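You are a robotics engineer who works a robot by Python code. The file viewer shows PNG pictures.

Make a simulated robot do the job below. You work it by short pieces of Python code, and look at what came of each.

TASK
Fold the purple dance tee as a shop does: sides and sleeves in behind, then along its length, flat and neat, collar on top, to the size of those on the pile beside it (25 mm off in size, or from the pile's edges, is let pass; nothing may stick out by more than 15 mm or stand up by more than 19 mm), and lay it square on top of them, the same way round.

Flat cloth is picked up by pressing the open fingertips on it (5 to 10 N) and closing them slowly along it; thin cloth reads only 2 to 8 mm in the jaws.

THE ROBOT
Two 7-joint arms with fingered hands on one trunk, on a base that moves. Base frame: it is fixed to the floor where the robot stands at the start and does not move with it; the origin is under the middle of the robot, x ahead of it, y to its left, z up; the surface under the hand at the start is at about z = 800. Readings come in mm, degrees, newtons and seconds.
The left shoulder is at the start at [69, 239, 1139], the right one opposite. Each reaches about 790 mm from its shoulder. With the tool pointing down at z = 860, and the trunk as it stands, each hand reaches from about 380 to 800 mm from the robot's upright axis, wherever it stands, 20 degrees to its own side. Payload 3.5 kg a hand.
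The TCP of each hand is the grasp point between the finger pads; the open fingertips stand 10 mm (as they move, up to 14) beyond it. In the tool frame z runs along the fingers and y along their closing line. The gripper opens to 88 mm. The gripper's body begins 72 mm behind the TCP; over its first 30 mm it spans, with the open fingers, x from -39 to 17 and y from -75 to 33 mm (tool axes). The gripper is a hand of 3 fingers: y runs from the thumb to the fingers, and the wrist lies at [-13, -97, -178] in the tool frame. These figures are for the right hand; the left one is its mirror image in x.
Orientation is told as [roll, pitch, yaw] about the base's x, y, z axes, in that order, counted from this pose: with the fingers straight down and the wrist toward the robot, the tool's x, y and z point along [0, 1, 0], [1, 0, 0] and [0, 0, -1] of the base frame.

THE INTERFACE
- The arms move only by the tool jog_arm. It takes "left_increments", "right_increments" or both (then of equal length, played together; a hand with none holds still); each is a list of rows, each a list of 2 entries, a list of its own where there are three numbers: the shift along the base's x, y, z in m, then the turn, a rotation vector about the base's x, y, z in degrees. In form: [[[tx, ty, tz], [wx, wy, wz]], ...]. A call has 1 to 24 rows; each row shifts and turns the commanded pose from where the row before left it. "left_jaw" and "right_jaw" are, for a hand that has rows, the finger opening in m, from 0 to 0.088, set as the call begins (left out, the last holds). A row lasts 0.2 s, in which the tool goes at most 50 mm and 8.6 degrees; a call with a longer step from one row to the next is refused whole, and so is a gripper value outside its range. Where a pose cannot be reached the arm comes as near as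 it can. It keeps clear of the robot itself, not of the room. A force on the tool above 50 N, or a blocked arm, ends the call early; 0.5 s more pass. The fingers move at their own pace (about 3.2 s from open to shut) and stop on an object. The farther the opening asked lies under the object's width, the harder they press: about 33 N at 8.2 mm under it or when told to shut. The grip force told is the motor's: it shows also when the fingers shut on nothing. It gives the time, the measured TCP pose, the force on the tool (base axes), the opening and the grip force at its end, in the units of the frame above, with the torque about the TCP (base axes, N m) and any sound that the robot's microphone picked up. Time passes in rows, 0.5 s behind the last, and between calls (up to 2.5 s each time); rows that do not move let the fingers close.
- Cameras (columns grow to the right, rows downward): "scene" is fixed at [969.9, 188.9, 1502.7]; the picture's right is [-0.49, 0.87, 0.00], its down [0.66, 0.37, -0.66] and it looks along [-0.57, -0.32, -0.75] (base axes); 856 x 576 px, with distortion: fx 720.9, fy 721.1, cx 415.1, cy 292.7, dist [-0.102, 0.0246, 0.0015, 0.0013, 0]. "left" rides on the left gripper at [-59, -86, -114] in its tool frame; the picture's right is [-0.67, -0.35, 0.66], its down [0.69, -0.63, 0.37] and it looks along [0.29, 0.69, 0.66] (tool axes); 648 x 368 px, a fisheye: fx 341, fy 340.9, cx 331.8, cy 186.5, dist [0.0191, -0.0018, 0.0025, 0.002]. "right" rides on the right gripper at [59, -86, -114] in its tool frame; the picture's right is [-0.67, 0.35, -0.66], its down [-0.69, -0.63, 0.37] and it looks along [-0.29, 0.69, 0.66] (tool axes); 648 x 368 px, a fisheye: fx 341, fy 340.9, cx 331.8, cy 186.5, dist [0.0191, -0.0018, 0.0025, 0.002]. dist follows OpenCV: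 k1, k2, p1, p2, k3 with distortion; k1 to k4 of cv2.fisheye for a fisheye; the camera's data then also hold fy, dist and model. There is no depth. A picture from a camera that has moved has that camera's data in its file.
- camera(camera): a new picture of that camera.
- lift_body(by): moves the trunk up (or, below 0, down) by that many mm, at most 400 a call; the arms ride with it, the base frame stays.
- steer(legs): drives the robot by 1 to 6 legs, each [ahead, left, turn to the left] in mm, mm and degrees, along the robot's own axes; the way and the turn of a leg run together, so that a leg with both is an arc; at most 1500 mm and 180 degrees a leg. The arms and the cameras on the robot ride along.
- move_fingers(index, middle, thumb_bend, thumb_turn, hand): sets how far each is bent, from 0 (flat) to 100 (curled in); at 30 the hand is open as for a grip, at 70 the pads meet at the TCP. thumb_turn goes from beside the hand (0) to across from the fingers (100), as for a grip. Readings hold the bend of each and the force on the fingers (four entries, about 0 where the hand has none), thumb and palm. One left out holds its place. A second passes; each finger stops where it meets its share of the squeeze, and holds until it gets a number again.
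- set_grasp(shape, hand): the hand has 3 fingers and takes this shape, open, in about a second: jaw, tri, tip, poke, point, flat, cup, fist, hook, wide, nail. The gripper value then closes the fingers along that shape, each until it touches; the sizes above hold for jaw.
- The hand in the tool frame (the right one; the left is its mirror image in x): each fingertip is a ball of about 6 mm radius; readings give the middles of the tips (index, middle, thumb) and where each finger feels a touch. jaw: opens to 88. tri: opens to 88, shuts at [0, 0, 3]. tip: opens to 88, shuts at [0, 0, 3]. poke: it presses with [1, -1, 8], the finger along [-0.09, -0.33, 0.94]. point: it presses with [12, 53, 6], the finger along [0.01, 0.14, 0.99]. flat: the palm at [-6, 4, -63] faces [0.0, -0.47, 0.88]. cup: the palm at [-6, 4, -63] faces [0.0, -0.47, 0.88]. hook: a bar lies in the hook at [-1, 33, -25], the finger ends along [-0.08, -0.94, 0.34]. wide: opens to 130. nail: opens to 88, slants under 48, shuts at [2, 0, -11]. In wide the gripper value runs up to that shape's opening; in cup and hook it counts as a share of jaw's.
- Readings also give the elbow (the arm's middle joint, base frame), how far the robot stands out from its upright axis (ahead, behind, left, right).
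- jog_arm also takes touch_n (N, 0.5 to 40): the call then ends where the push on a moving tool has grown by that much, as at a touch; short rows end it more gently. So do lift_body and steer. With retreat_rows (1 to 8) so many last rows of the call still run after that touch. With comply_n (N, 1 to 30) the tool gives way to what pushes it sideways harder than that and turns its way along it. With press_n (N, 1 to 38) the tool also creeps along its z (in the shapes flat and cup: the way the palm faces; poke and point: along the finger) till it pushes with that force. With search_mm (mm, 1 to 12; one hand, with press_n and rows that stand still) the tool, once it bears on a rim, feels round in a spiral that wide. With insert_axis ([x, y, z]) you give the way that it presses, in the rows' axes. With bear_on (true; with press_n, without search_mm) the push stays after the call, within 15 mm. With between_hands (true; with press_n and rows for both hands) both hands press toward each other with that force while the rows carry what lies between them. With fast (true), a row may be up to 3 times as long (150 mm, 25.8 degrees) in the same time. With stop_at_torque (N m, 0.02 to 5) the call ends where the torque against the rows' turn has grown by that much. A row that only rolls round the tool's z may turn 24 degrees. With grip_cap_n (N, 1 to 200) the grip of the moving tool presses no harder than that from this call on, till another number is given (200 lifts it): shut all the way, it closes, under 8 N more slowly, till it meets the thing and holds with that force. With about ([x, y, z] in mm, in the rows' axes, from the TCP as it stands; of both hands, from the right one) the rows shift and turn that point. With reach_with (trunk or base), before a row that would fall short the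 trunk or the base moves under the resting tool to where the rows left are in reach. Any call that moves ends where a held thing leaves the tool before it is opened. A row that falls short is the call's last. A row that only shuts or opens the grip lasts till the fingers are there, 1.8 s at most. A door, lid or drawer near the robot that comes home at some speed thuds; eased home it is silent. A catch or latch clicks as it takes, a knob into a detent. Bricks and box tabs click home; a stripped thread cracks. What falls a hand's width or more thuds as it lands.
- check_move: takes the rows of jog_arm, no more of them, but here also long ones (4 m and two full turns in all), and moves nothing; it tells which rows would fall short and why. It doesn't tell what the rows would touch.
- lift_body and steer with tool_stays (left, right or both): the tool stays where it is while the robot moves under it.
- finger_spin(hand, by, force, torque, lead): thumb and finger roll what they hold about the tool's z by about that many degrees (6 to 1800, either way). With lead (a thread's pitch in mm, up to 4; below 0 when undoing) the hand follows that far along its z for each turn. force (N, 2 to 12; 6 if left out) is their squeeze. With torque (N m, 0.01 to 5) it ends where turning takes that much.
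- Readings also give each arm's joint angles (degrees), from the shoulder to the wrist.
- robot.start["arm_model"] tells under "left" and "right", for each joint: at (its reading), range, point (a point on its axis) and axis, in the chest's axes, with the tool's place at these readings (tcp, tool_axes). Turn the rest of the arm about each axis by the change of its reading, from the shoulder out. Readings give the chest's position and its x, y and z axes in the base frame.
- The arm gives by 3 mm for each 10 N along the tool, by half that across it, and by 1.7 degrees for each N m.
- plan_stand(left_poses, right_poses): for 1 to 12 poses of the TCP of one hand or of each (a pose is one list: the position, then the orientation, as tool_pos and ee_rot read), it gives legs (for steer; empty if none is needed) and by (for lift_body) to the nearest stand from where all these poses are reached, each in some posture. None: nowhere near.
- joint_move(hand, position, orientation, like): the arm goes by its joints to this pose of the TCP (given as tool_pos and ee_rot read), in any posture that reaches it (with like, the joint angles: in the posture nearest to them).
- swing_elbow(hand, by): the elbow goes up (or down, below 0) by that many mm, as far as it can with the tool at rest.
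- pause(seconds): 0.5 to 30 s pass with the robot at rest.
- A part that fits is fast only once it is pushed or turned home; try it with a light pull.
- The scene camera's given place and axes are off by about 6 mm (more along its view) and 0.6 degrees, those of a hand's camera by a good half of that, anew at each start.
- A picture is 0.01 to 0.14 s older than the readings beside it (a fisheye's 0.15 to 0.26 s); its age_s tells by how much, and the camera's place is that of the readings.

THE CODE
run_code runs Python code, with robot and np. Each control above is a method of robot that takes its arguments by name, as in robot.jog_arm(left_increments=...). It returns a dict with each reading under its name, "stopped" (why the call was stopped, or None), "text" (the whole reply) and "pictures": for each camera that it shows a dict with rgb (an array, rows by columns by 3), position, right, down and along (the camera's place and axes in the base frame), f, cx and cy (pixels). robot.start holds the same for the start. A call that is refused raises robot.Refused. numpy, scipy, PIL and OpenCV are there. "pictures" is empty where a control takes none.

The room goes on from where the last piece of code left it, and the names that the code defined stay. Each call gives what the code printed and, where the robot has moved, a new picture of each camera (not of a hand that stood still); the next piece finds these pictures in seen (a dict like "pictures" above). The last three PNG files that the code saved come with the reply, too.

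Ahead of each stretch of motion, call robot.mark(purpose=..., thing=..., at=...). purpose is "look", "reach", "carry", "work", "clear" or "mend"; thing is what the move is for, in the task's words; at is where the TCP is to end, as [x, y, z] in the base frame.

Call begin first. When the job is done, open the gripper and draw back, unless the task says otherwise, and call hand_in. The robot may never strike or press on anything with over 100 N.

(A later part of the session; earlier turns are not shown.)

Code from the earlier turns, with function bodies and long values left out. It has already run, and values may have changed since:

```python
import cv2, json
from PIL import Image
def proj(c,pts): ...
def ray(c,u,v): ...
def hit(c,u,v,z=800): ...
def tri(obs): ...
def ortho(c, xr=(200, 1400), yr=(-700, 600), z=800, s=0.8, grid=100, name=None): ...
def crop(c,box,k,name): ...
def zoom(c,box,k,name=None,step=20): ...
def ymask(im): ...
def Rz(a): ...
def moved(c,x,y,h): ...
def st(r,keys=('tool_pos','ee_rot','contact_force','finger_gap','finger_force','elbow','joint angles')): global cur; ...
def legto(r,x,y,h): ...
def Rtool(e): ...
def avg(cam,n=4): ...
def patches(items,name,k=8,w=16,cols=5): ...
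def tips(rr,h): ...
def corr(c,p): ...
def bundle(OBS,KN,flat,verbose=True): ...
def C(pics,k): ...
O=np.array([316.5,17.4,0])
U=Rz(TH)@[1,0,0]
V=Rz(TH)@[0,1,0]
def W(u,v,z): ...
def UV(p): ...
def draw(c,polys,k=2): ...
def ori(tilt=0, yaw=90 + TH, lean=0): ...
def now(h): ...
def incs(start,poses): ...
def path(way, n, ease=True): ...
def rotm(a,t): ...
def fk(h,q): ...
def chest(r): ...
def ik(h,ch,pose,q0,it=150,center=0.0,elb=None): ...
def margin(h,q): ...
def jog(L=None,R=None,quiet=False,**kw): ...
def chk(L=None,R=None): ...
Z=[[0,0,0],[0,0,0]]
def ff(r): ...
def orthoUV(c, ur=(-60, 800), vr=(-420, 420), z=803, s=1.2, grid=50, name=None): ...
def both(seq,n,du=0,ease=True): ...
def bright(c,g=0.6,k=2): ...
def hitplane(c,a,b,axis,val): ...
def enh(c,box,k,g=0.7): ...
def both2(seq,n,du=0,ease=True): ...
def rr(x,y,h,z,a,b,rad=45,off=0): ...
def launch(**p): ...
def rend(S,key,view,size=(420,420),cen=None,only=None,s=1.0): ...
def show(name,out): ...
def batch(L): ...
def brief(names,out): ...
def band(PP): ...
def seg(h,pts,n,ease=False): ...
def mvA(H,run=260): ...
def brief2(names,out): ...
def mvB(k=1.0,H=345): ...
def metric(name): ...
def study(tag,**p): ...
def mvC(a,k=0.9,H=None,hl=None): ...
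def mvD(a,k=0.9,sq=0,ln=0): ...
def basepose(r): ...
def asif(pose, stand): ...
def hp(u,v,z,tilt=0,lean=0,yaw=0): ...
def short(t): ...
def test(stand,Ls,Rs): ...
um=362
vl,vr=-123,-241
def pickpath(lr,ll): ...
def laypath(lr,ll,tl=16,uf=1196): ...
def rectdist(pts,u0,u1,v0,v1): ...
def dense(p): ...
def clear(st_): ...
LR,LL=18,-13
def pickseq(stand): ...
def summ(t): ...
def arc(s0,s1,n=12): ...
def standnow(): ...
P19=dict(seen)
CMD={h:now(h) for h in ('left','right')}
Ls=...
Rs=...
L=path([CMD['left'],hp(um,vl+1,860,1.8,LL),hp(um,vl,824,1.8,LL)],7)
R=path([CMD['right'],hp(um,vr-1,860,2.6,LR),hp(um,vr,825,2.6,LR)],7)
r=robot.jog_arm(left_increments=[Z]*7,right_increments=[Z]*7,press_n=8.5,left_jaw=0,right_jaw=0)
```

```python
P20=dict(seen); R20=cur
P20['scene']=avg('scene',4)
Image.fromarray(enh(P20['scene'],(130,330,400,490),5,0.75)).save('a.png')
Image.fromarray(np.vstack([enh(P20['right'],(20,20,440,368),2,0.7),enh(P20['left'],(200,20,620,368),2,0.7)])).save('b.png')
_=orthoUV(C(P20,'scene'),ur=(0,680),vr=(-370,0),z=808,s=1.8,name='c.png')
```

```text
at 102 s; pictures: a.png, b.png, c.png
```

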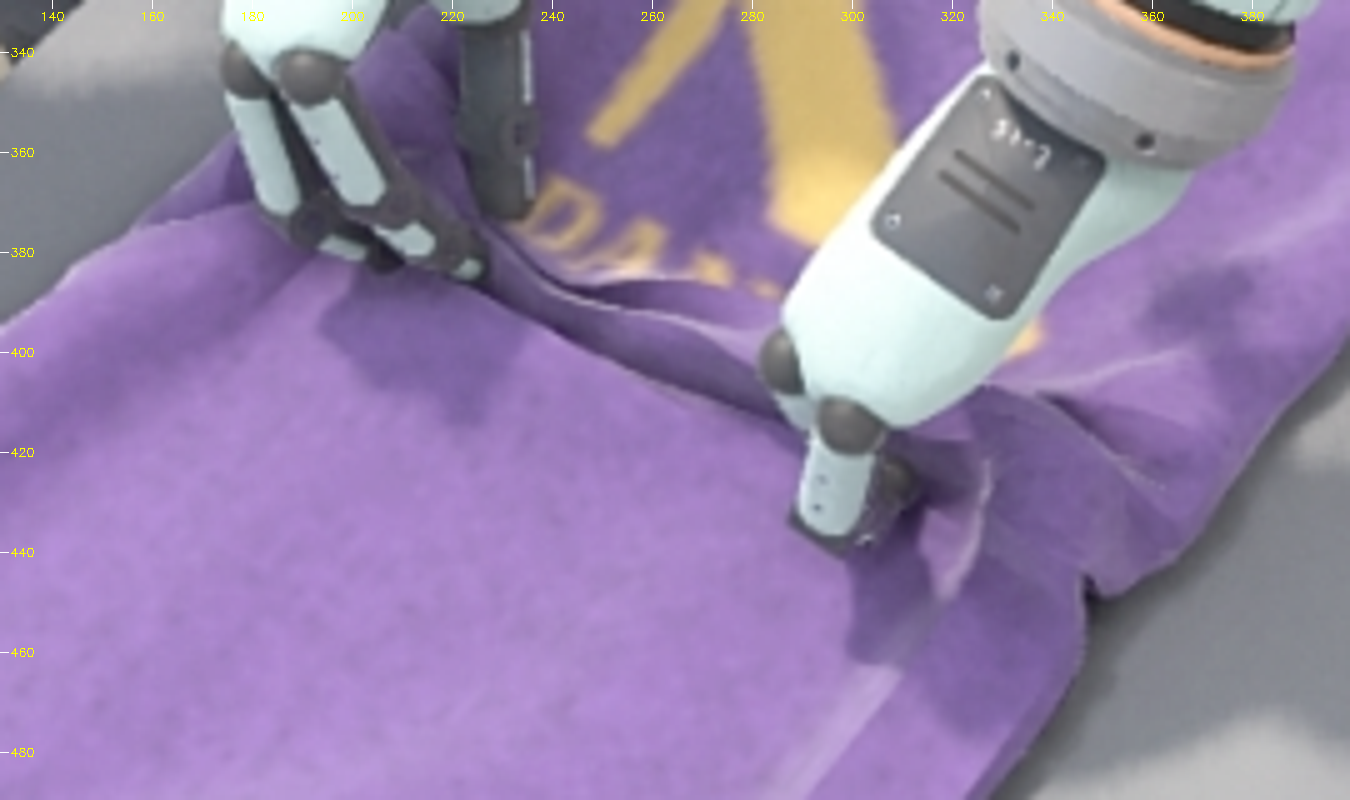

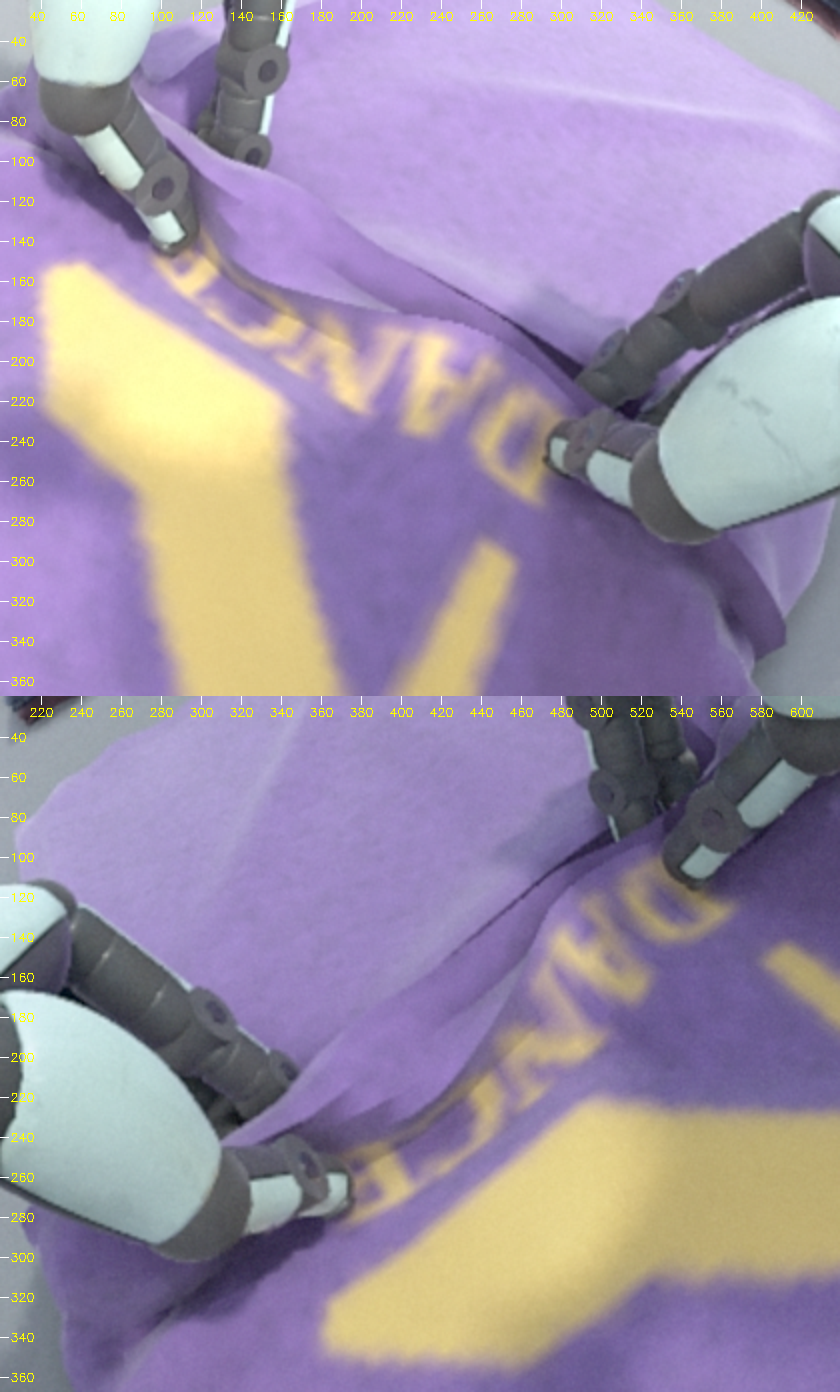

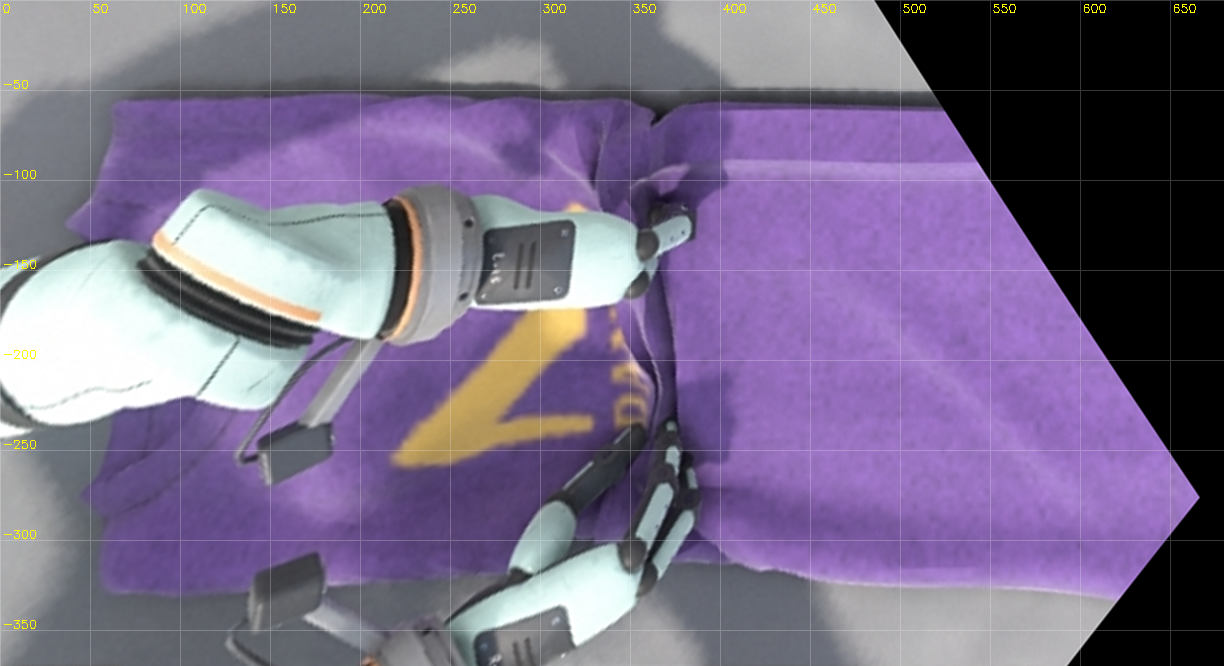

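```python
CMD={'left':hp(um,-124,812,1.8,LL),'right':hp(um,-240.5,813,2.6,LR)}
vl,vr=-123.5,-241
robot.mark(purpose='work',thing='purple dance tee: fold along its length, hem half behind',at=W(um+265,vl,1135).tolist())
def two(seq,n,ease=True):  # rows: u, v of the middle, z, tilt, lean left, lean right, yaw
    def P_(s,side):
        u,v,z,t,ll,lr=s[:6]; yw=s[6] if len(s)>6 else 0; d=Rz(yw)@[0,side*(vl-vr)/2,0]
        return hp(u+d[0],v+d[1],z,t,ll if side>0 else lr,yw)
    return path([CMD['left']]+[P_(s,1) for s in seq],n,ease),path([CMD['right']]+[P_(s,-1) for s in seq],n,ease)
vc=(vl+vr)/2
L,R=two([(um+8,vc,840,2,LL,LR),(um+72,vc,915,4,LL,LR)],8)
if 'every row' in chk(L,R): r=jog(L,R); ff(r)
```

```text
every row is in reach
left fingertips at the last pose, as now bent (base frame): [[748.0, -132.0, 911.0], [749.0, -117.0, 910.0], [731.0, -127.0, 910.0]]
right fingertips at the last pose, as now bent (base frame): [[750.0, -236.0, 912.0], [746.0, -252.0, 907.0], [735.0, -237.0, 914.0]]
t 104.1 stopped None base [339.4, -626.8, 30.1] chest [356.1, -618.4, 1143.1]
  left {'tool_pos': [744.1, -125.2, 913.5], 'ee_rot': [-13.1, -4.1, -2.4], 'contact_force': [-2.2, -0.7, -2.2], 'finger_gap': 0.0, 'finger_force': 33.0, 'elbow': [371.0, -139.0, 992.0], 'joint angles': [47.8, 43.2, -14.4, 82.4, 95.2, -86.4, 17.4]}
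  right {'tool_pos': [739.6, -241.3, 914.1], 'ee_rot': [18.0, -4.0, -2.6], 'contact_force': [-1.4, -0.3, -1.3], 'finger_gap': 0.4, 'finger_force': 32.7, 'elbow': [729.0, -572.0, 1106.0], 'joint angles': [92.7, 6.2, -77.8, 74.3, 75.1, -112.1, 163.0]}
    left uvz [433.4, -123.8, 913.5] cmd [434.0, -123.5, 915.0]
    right uvz [434.0, -240.0, 914.1] cmd [434.0, -241.0, 915.0]
    left finger forces [0.1, 0.0, 0.0, 0.0, 0.0, 0.0] tips [[-5.9, 2.7, 4.0], [9.5, 4.2, 2.2], [-1.1, -13.3, 3.0]] uvz [433.4, -123.8, 913.5]
    right finger forces [0.1, 0.0, 0.1, 0.0, 0.1, 0.0] tips [[4.6, 9.9, 4.0], [-9.7, 7.3, 3.8], [3.4, -4.4, 0.9]] uvz [434.0, -240.0, 914.1]
at 104 s; pictures: scene, right, left
```

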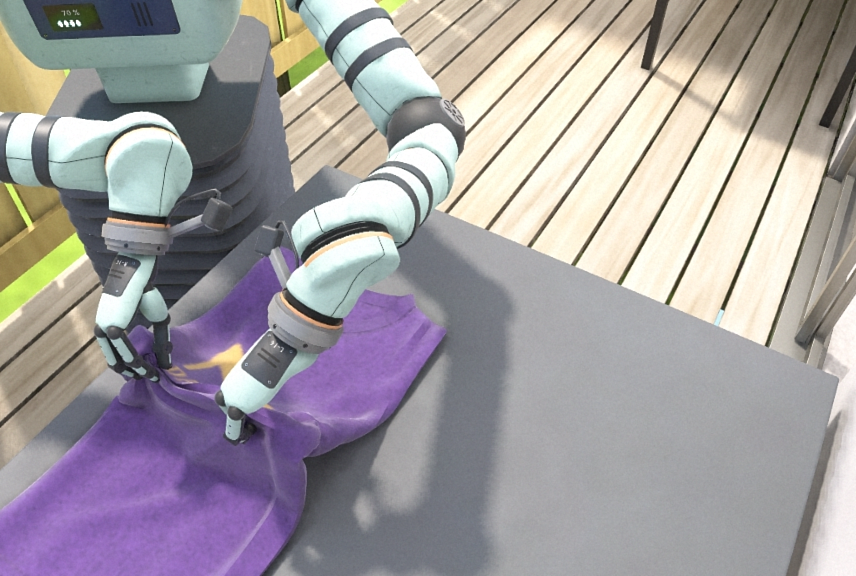

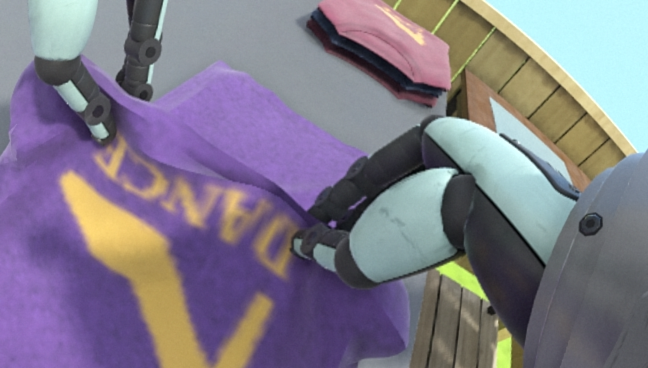

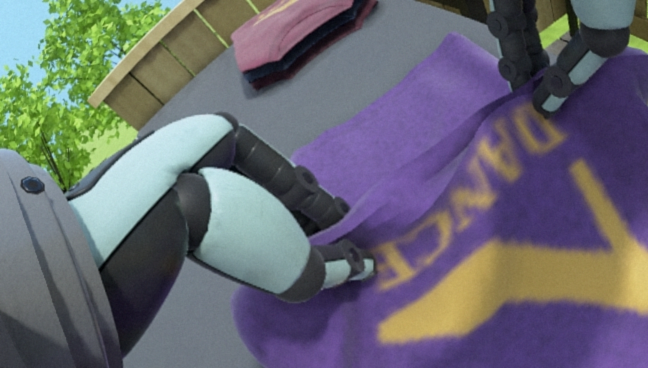

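```python
import inspect
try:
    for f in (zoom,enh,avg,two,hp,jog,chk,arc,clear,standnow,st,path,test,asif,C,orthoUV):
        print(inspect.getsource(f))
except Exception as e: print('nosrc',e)
S=avg('scene',4); Lc=avg('left',4); Rc=avg('right',4)
print(type(S), S.keys() if hasattr(S,'keys') else None)
```

```text
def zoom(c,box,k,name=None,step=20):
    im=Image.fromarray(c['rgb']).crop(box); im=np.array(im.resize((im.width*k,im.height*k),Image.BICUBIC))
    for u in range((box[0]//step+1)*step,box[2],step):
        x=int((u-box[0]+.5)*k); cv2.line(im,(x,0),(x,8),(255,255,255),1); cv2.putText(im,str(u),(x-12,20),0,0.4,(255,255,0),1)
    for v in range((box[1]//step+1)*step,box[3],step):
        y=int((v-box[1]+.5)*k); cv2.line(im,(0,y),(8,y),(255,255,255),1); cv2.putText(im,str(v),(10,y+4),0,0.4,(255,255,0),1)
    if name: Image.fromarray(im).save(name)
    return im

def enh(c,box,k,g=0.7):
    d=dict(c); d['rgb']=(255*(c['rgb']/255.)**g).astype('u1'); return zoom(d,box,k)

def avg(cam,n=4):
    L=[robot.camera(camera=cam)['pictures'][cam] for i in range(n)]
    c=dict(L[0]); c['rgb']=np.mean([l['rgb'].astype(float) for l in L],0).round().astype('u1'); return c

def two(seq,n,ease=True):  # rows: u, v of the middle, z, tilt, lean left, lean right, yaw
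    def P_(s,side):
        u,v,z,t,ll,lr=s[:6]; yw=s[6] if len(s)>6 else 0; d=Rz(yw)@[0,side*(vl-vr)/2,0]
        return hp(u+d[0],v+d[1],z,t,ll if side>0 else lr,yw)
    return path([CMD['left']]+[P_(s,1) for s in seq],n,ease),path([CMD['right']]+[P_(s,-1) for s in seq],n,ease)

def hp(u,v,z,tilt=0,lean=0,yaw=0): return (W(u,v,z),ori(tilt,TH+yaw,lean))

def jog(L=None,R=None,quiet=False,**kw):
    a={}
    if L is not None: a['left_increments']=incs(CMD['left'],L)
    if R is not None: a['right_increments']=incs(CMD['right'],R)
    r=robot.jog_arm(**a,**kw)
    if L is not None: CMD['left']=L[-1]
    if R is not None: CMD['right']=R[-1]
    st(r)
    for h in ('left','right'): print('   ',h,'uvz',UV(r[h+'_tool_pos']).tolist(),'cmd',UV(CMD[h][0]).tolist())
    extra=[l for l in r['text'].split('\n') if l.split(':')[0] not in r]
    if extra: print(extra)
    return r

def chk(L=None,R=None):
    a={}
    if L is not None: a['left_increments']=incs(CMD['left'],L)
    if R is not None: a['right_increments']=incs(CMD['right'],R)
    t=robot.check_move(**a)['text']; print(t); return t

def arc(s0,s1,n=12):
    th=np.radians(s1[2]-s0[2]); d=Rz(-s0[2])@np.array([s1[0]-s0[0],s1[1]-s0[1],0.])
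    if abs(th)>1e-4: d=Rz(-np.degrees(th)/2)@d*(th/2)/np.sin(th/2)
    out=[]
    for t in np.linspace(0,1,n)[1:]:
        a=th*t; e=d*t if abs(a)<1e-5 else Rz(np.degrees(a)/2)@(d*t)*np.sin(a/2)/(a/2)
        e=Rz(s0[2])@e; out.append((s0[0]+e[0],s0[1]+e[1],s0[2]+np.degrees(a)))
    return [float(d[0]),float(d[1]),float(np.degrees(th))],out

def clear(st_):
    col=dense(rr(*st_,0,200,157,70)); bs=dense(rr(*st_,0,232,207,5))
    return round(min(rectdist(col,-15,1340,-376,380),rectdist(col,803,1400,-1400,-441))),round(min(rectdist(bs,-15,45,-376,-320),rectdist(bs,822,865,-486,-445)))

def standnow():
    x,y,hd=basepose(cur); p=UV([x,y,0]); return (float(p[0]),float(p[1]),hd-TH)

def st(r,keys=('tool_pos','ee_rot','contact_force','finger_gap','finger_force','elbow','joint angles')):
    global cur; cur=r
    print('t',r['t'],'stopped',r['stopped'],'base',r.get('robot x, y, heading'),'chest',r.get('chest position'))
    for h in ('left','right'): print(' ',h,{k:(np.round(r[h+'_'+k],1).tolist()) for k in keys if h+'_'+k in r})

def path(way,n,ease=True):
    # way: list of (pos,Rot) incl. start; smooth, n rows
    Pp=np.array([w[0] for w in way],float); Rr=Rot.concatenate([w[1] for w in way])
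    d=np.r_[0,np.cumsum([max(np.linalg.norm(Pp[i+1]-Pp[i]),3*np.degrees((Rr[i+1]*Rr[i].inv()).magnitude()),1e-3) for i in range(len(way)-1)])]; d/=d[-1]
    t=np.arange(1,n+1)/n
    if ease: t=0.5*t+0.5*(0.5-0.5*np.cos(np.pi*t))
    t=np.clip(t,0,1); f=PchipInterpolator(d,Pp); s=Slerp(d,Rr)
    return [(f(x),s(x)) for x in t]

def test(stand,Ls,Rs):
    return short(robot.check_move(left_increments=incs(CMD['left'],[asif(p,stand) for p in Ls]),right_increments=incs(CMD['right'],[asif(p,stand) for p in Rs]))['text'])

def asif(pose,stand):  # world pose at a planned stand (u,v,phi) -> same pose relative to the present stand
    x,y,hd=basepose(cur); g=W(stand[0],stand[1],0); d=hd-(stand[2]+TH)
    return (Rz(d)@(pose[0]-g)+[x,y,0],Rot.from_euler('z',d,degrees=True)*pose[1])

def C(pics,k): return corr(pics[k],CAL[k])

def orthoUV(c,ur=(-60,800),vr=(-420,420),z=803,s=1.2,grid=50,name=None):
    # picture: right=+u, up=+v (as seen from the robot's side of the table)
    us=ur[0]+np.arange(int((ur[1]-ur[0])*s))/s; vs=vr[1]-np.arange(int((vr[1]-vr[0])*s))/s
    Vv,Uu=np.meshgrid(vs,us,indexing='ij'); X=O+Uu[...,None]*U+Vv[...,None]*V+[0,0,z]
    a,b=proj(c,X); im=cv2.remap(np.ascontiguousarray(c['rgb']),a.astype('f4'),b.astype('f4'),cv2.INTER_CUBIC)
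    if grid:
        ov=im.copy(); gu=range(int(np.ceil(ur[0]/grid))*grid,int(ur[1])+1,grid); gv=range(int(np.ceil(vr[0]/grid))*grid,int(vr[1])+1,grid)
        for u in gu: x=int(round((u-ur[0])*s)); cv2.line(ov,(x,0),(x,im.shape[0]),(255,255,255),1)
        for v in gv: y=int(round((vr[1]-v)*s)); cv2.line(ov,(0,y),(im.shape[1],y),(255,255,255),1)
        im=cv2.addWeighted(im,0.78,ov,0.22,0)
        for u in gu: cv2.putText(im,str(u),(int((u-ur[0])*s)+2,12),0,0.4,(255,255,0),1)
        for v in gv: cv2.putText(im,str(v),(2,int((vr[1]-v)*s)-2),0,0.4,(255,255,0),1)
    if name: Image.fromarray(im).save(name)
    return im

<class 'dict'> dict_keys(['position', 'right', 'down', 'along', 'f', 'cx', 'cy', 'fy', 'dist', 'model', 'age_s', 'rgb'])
at 105 s; pictures: none, as the robot has not moved
```

```python
cs=C({'scene':S},'scene')
for h in ('left','right'): print(proj(cs,CMD[h][0]))
print(proj(cs,W(50,-180,803)),proj(cs,W(650,-180,803)))
Image.fromarray(S['rgb']).save('s0.png')
a=enh(Lc,(0,0,648,368),2,0.7); Image.fromarray(a).save('l0.png')
a=enh(Rc,(0,0,648,368),2,0.7); Image.fromarray(a).save('r0.png')
```

```text
(array(246.32803105), array(419.34755018))
(array(157.47916003), array(365.03272605))
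(array(412.6219984), array(236.21602017)) (array(78.50219561), array(618.71165592))
at 105 s; pictures: s0.png, l0.png, r0.png
```

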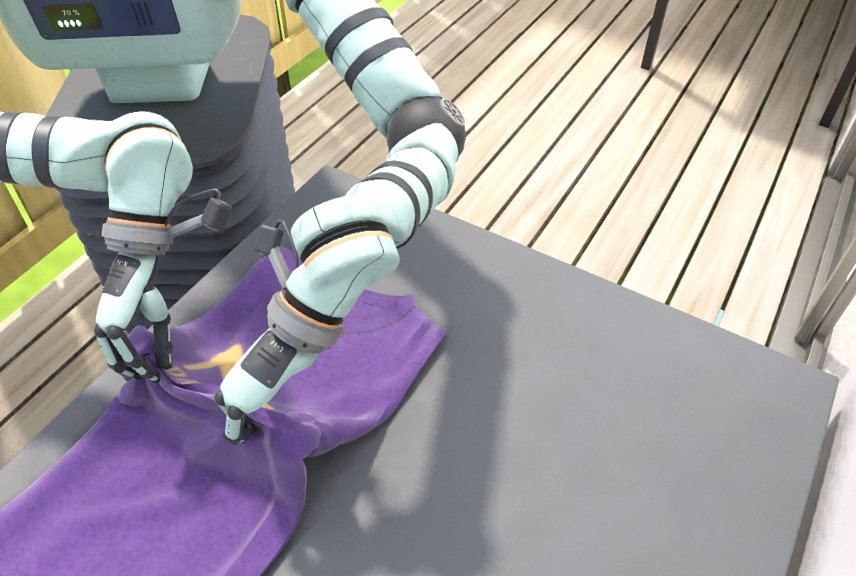

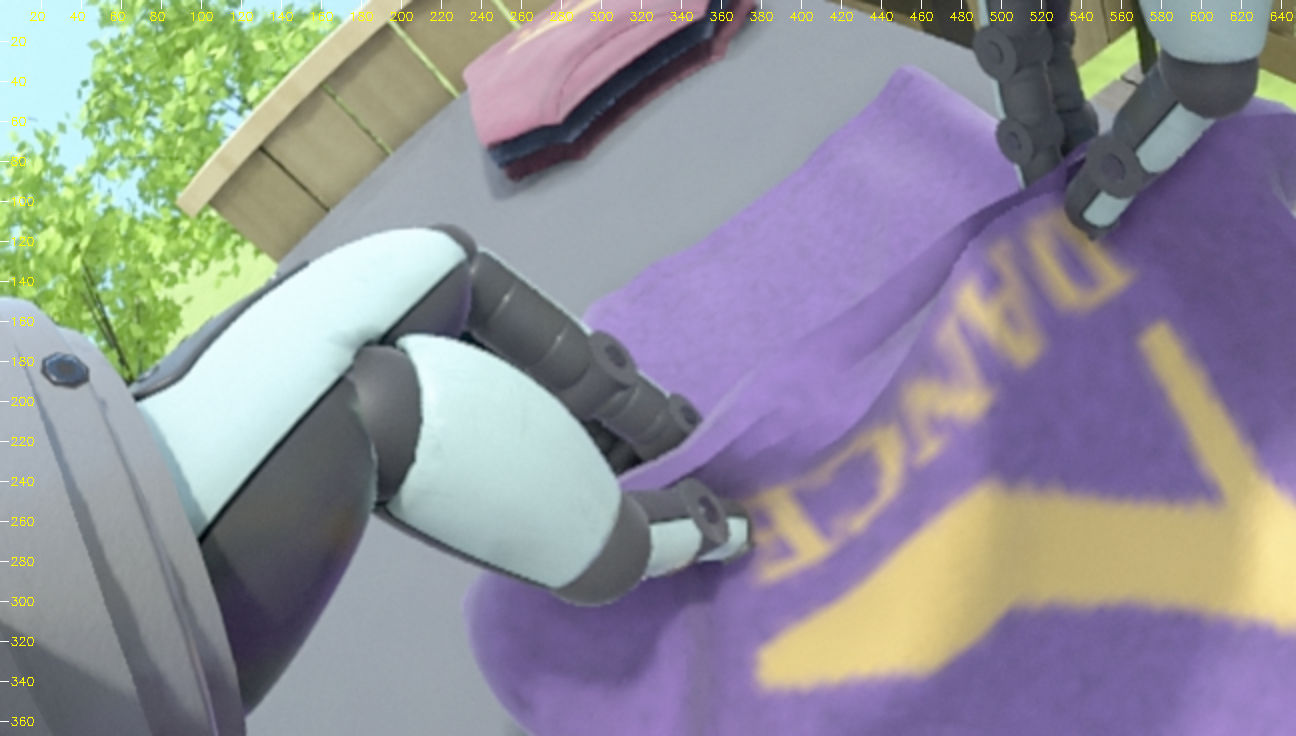

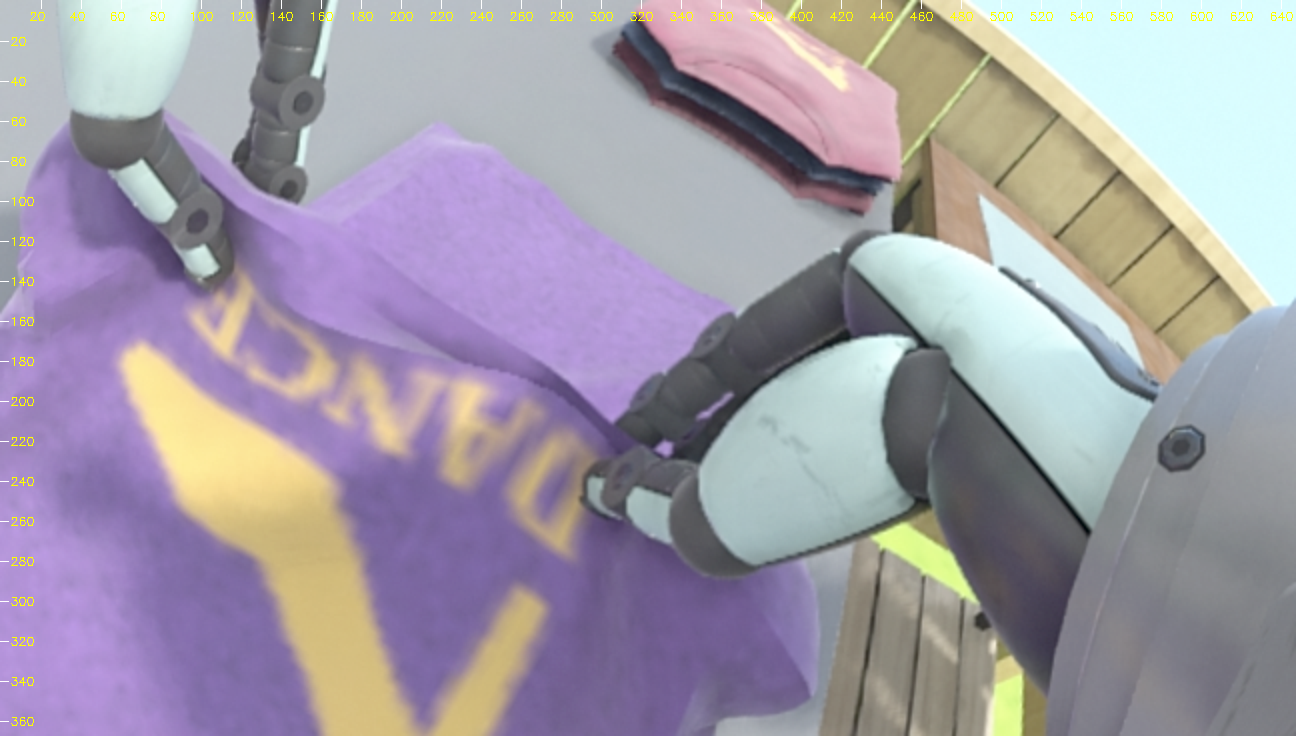

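```python
Image.fromarray(enh(S,(180,340,460,576),4,0.7)).save('s1.png')
Image.fromarray(enh(S,(60,270,300,450),5,0.7)).save('s2.png')
r=robot.pause(seconds=0.5); st(r); ff(r)
```

```text
t 105.0 stopped None base [339.4, -626.8, 30.1] chest [356.0, -618.3, 1143.1]
  left {'tool_pos': [744.3, -125.3, 913.9], 'ee_rot': [-13.1, -4.1, -2.4], 'contact_force': [-1.7, -0.7, -1.6], 'finger_gap': 0.0, 'finger_force': 33.3, 'elbow': [371.0, -139.0, 992.0], 'joint angles': [47.9, 43.2, -14.5, 82.5, 95.1, -86.4, 17.4]}
  right {'tool_pos': [739.5, -241.2, 913.9], 'ee_rot': [18.0, -4.1, -2.6], 'contact_force': [-1.4, -0.1, -1.1], 'finger_gap': 0.4, 'finger_force': 32.9, 'elbow': [729.0, -572.0, 1106.0], 'joint angles': [92.7, 6.2, -77.9, 74.3, 75.1, -112.0, 163.0]}
    left finger forces [0.1, 0.0, 0.0, 0.0, 0.1, 0.1] tips [[-5.9, 2.7, 4.0], [9.5, 4.2, 2.2], [-1.1, -13.3, 3.0]] uvz [433.6, -123.9, 913.9]
    right finger forces [0.0, 0.0, 0.1, 0.0, 0.0, 0.1] tips [[4.6, 9.9, 4.0], [-9.7, 7.3, 3.8], [3.4, -4.4, 0.9]] uvz [433.9, -239.9, 913.9]
at 105 s; pictures: scene, s1.png, s2.png
```

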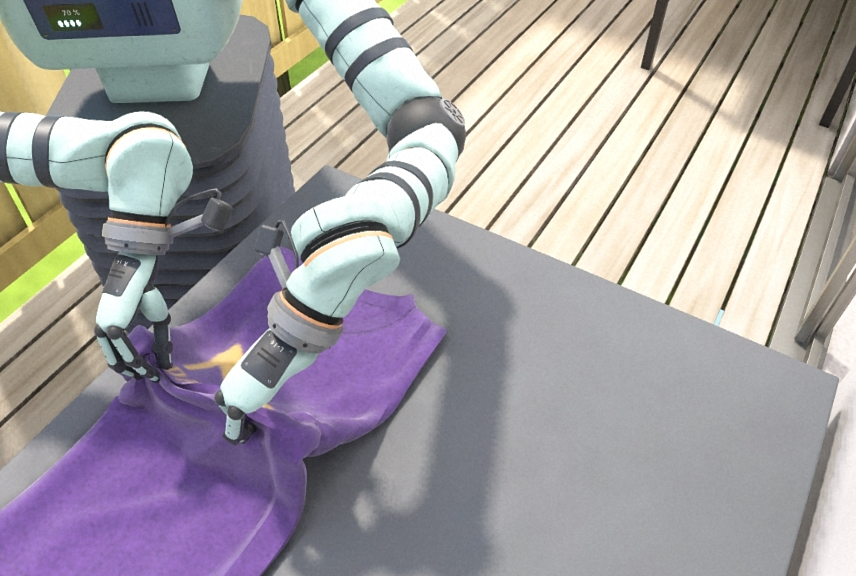

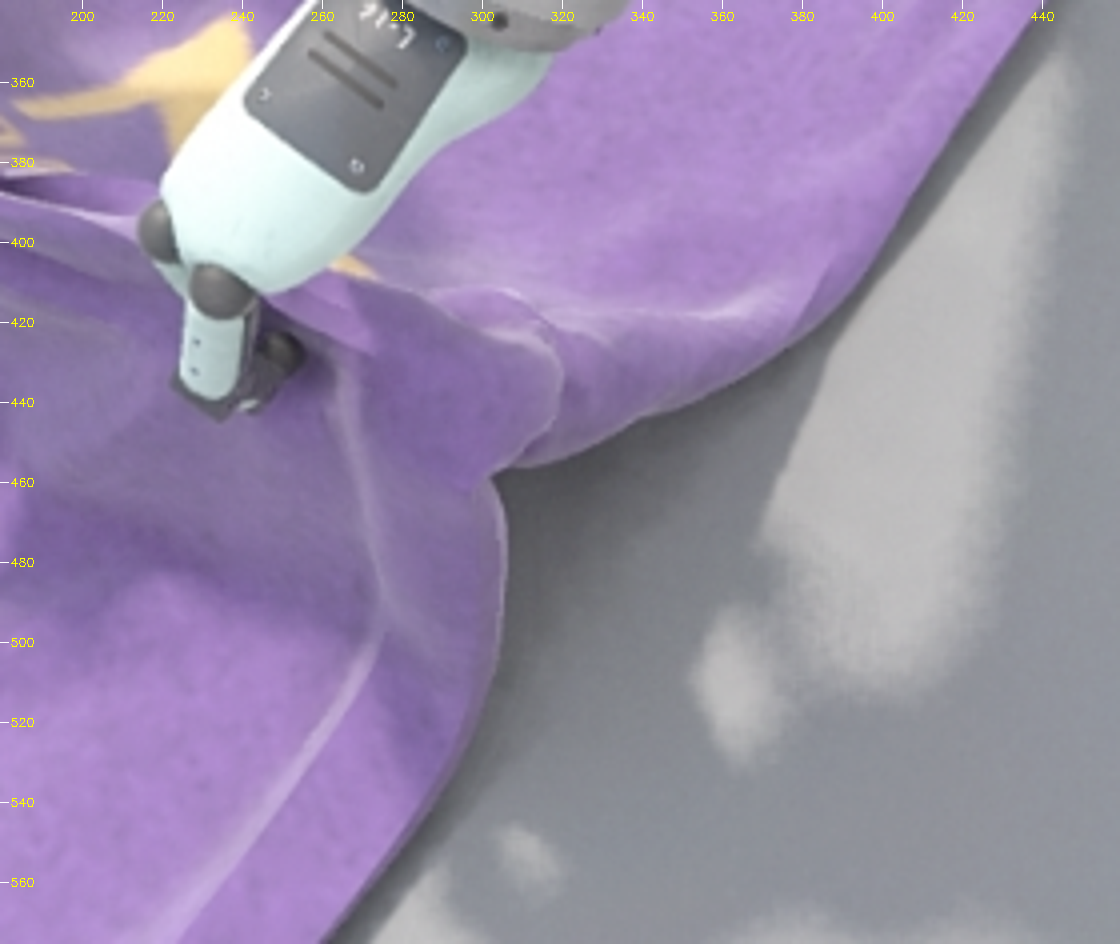

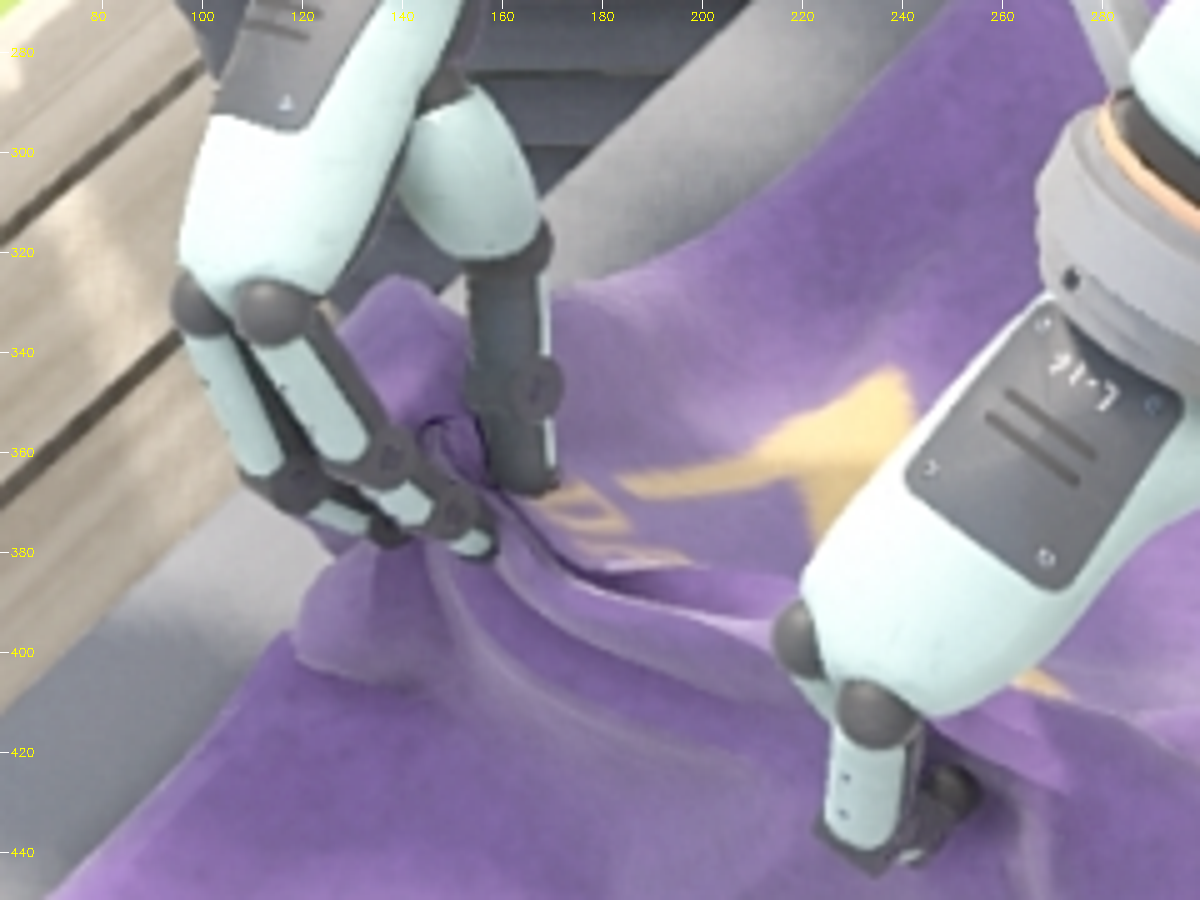

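```python
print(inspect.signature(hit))
for px in [(303,460),(306,480),(302,510),(285,545),(260,575),(340,444),(380,421),(400,396),(440,342)]:
    print(px,[UV(hit(cs,*px,z)).round().tolist() for z in (803,840,880)])
print('near')
for px in [(118,396),(100,416),(70,448),(175,327),(200,318),(230,297),(250,272)]:
    print(px,[UV(hit(cs,*px,z)).round().tolist() for z in (803,840,880)])
im=orthoUV(cs,(0,750),(-420,100),803,1.5,name='o1.png')
```

```text
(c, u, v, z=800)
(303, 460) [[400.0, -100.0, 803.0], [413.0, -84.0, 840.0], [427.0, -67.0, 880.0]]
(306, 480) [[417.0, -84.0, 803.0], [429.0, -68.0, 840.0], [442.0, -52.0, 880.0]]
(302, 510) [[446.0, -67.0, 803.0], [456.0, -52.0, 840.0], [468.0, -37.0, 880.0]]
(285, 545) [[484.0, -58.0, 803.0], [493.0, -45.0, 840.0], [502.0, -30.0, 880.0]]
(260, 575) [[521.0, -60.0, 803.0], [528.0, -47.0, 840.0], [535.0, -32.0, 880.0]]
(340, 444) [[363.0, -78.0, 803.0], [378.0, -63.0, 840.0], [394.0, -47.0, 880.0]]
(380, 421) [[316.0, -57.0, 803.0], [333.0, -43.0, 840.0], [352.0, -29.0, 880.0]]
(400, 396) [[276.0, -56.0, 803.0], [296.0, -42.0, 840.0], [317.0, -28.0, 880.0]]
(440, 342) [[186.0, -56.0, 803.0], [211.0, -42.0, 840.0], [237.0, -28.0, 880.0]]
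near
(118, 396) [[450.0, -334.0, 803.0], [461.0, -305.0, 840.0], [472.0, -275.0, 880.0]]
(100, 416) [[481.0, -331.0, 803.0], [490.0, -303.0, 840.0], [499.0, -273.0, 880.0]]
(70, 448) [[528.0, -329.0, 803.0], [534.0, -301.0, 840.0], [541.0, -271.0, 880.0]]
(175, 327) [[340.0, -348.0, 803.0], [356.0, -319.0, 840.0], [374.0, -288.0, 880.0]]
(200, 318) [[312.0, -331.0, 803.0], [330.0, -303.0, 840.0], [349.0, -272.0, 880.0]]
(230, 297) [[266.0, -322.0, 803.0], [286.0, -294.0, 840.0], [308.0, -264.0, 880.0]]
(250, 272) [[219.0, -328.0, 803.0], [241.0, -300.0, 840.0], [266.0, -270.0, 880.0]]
at 105 s; pictures: o1.png
```

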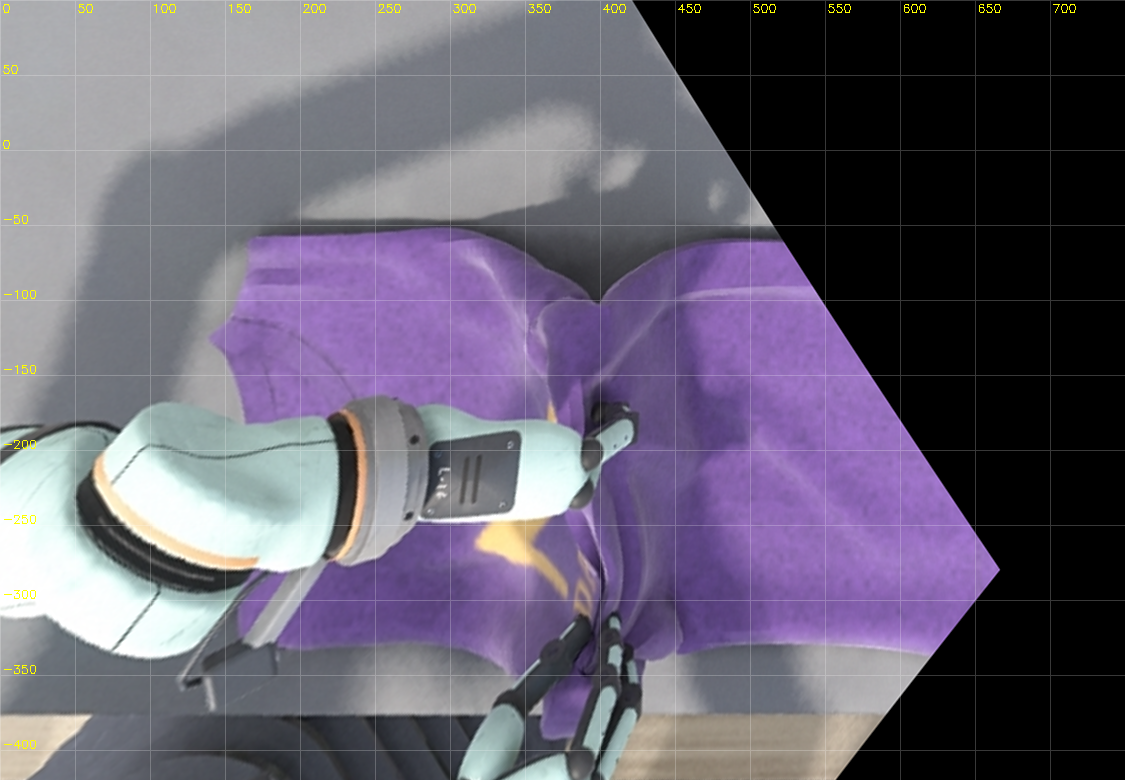

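```python
import pickle
mv=[('mid',1.0,[(30,0,55),(72,0,108)])]
batch([dict(name='cA',inset=73,a=40,moves=mv),dict(name='cB',inset=73,a=40,top=True,moves=mv)])
def rendcam(name,c,key='end',k=1):
    S_=pickle.load(open(name+'.pkl','rb')); x=S_[key].astype(float); M=S_['M']; Q=S_['Q']
    X=O+np.outer(x[:,0]+4,U)+np.outer(x[:,1]-182,V)+np.outer(x[:,2]+803,[0,0,1])
    a,b=proj(c,X); H,Wd=c['rgb'].shape[:2]; im=np.full((H*k,Wd*k,3),200,'u1')
    d=np.linalg.norm(X[Q].mean(1)-c['position'],axis=1)
    n=np.cross(X[Q[:,2]]-X[Q[:,0]],X[Q[:,3]]-X[Q[:,1]]); n/=np.linalg.norm(n,axis=1)[:,None]
    fr=((X[Q]-c['position'])@np.array(c['along'])).min(1)>10
    for i in np.argsort(-d):
        if not fr[i]: continue
        sh=0.35+0.65*abs(n[i]@[0.3,0.2,0.93]); col=(170,110,220) if abs(M[Q[i,0],1])<133 else (220,110,150)
        cv2.fillPoly(im,[np.round(np.stack([a[Q[i]],b[Q[i]]],1)*k).astype('i4')],tuple(int(sh*q) for q in col))
    return im
cl=C({'left':Lc},'left'); cr=C({'right':Rc},'right')
box=(slice(220,576),slice(0,480))
Image.fromarray(np.hstack([S['rgb'][box],rendcam('cA',cs)[box],rendcam('cB',cs)[box]])).save('m1.png')
Image.fromarray(np.vstack([np.hstack([c['rgb'],rendcam('cA',c),rendcam('cB',c)]) for c in (cl,cr)])).save('m2.png')
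```

```text
at 105 s; pictures: m1.png, m2.png
```

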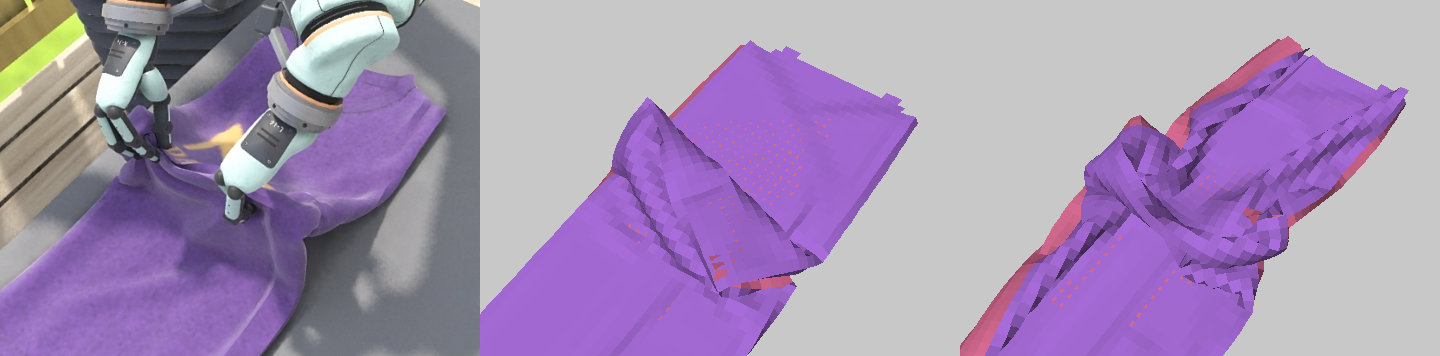

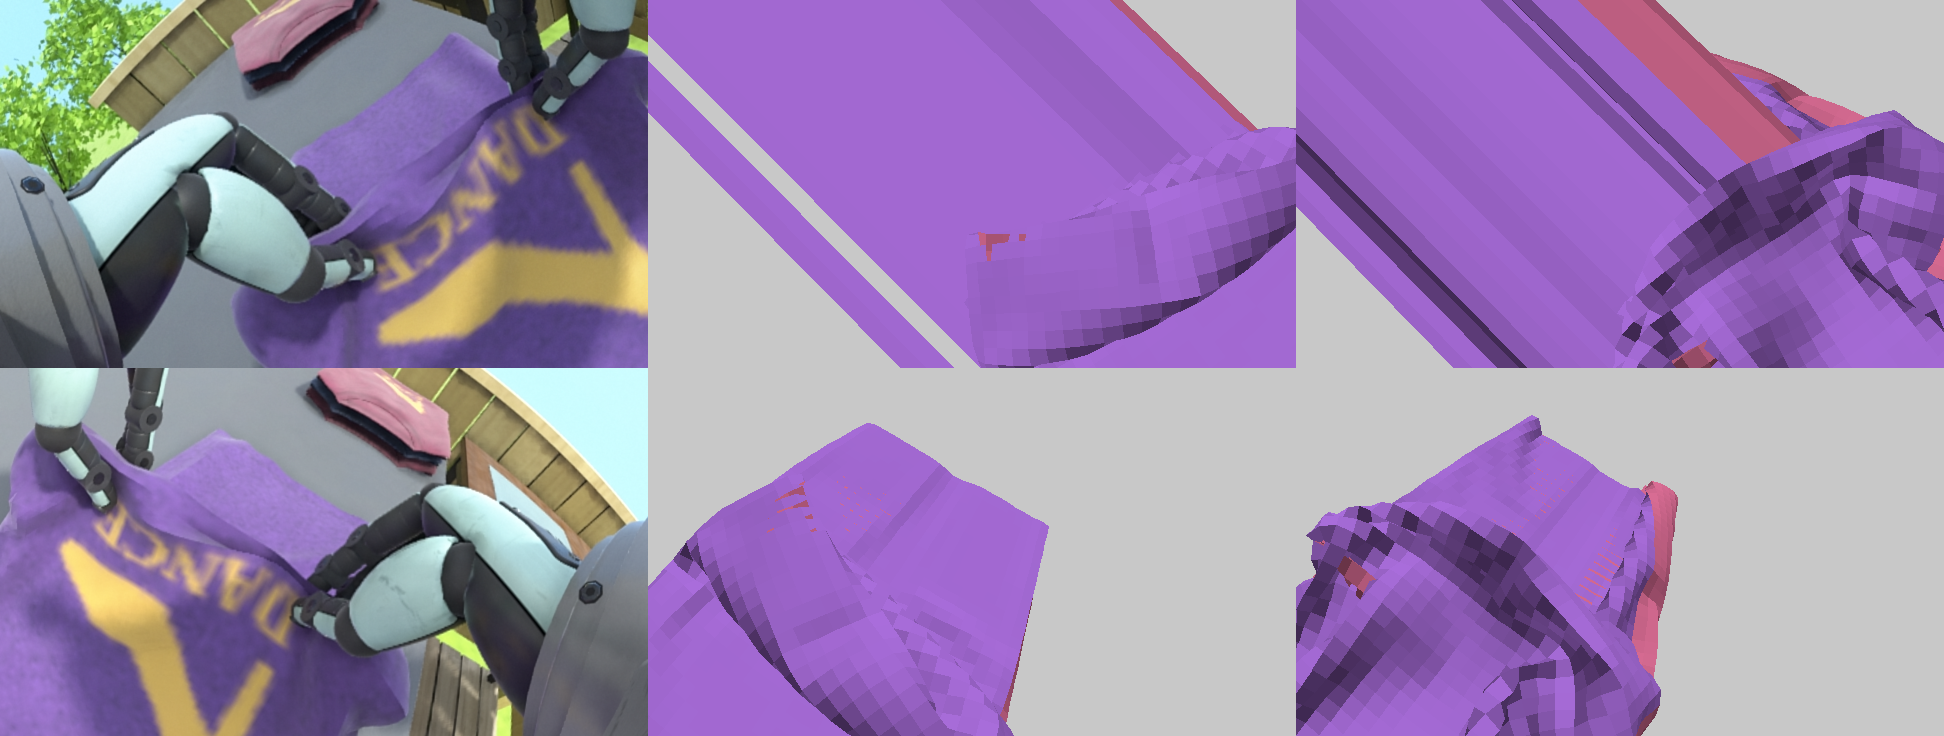

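```python
L,R=two([(um+120,vc,965,7,LL,LR),(um+185,vc,1035,12,LL+2,LR+2)],7)
t=chk(L,R)
if 'every row' in t:
    robot.mark(purpose='work',thing='purple dance tee: fold along its length',at=[float(x) for x in (L[-1][0]+R[-1][0])/2])
    r=jog(L,R); ff(r)
```

```text
every row is in reach
left fingertips at the last pose, as now bent (base frame): [[860.0, -137.0, 1031.0], [862.0, -122.0, 1031.0], [845.0, -131.0, 1028.0]]
right fingertips at the last pose, as now bent (base frame): [[863.0, -241.0, 1034.0], [860.0, -255.0, 1028.0], [848.0, -242.0, 1033.0]]
t 107.0 stopped None base [339.4, -626.8, 30.1] chest [356.6, -618.1, 1142.3]
  left {'tool_pos': [857.4, -129.8, 1033.9], 'ee_rot': [-11.2, -12.1, -2.3], 'contact_force': [-1.1, -0.8, 0.0], 'finger_gap': 0.0, 'finger_force': 33.4, 'elbow': [474.0, -160.0, 1073.0], 'joint angles': [72.3, 35.4, -16.7, 60.3, 91.9, -84.5, 13.3]}
  right {'tool_pos': [852.3, -246.1, 1033.4], 'ee_rot': [20.2, -12.1, -2.5], 'contact_force': [-1.5, 0.3, -1.8], 'finger_gap': 0.4, 'finger_force': 32.9, 'elbow': [761.0, -600.0, 1167.0], 'joint angles': [100.9, 17.2, -72.3, 70.7, 72.8, -106.5, 145.9]}
    left uvz [546.8, -123.5, 1033.9] cmd [547.0, -123.5, 1035.0]
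    right uvz [546.8, -239.9, 1033.4] cmd [547.0, -241.0, 1035.0]
    left finger forces [0.0, 0.0, 0.0, 0.0, 0.0, 0.0] tips [[-5.9, 2.7, 4.0], [9.5, 4.2, 2.2], [-1.1, -13.3, 3.0]] uvz [546.8, -123.5, 1033.9]
    right finger forces [0.0, 0.0, 0.0, 0.0, 0.0, 0.1] tips [[4.6, 9.9, 4.0], [-9.7, 7.3, 3.8], [3.4, -4.4, 0.9]] uvz [546.8, -239.9, 1033.4]
at 107 s; pictures: scene, right, left
```

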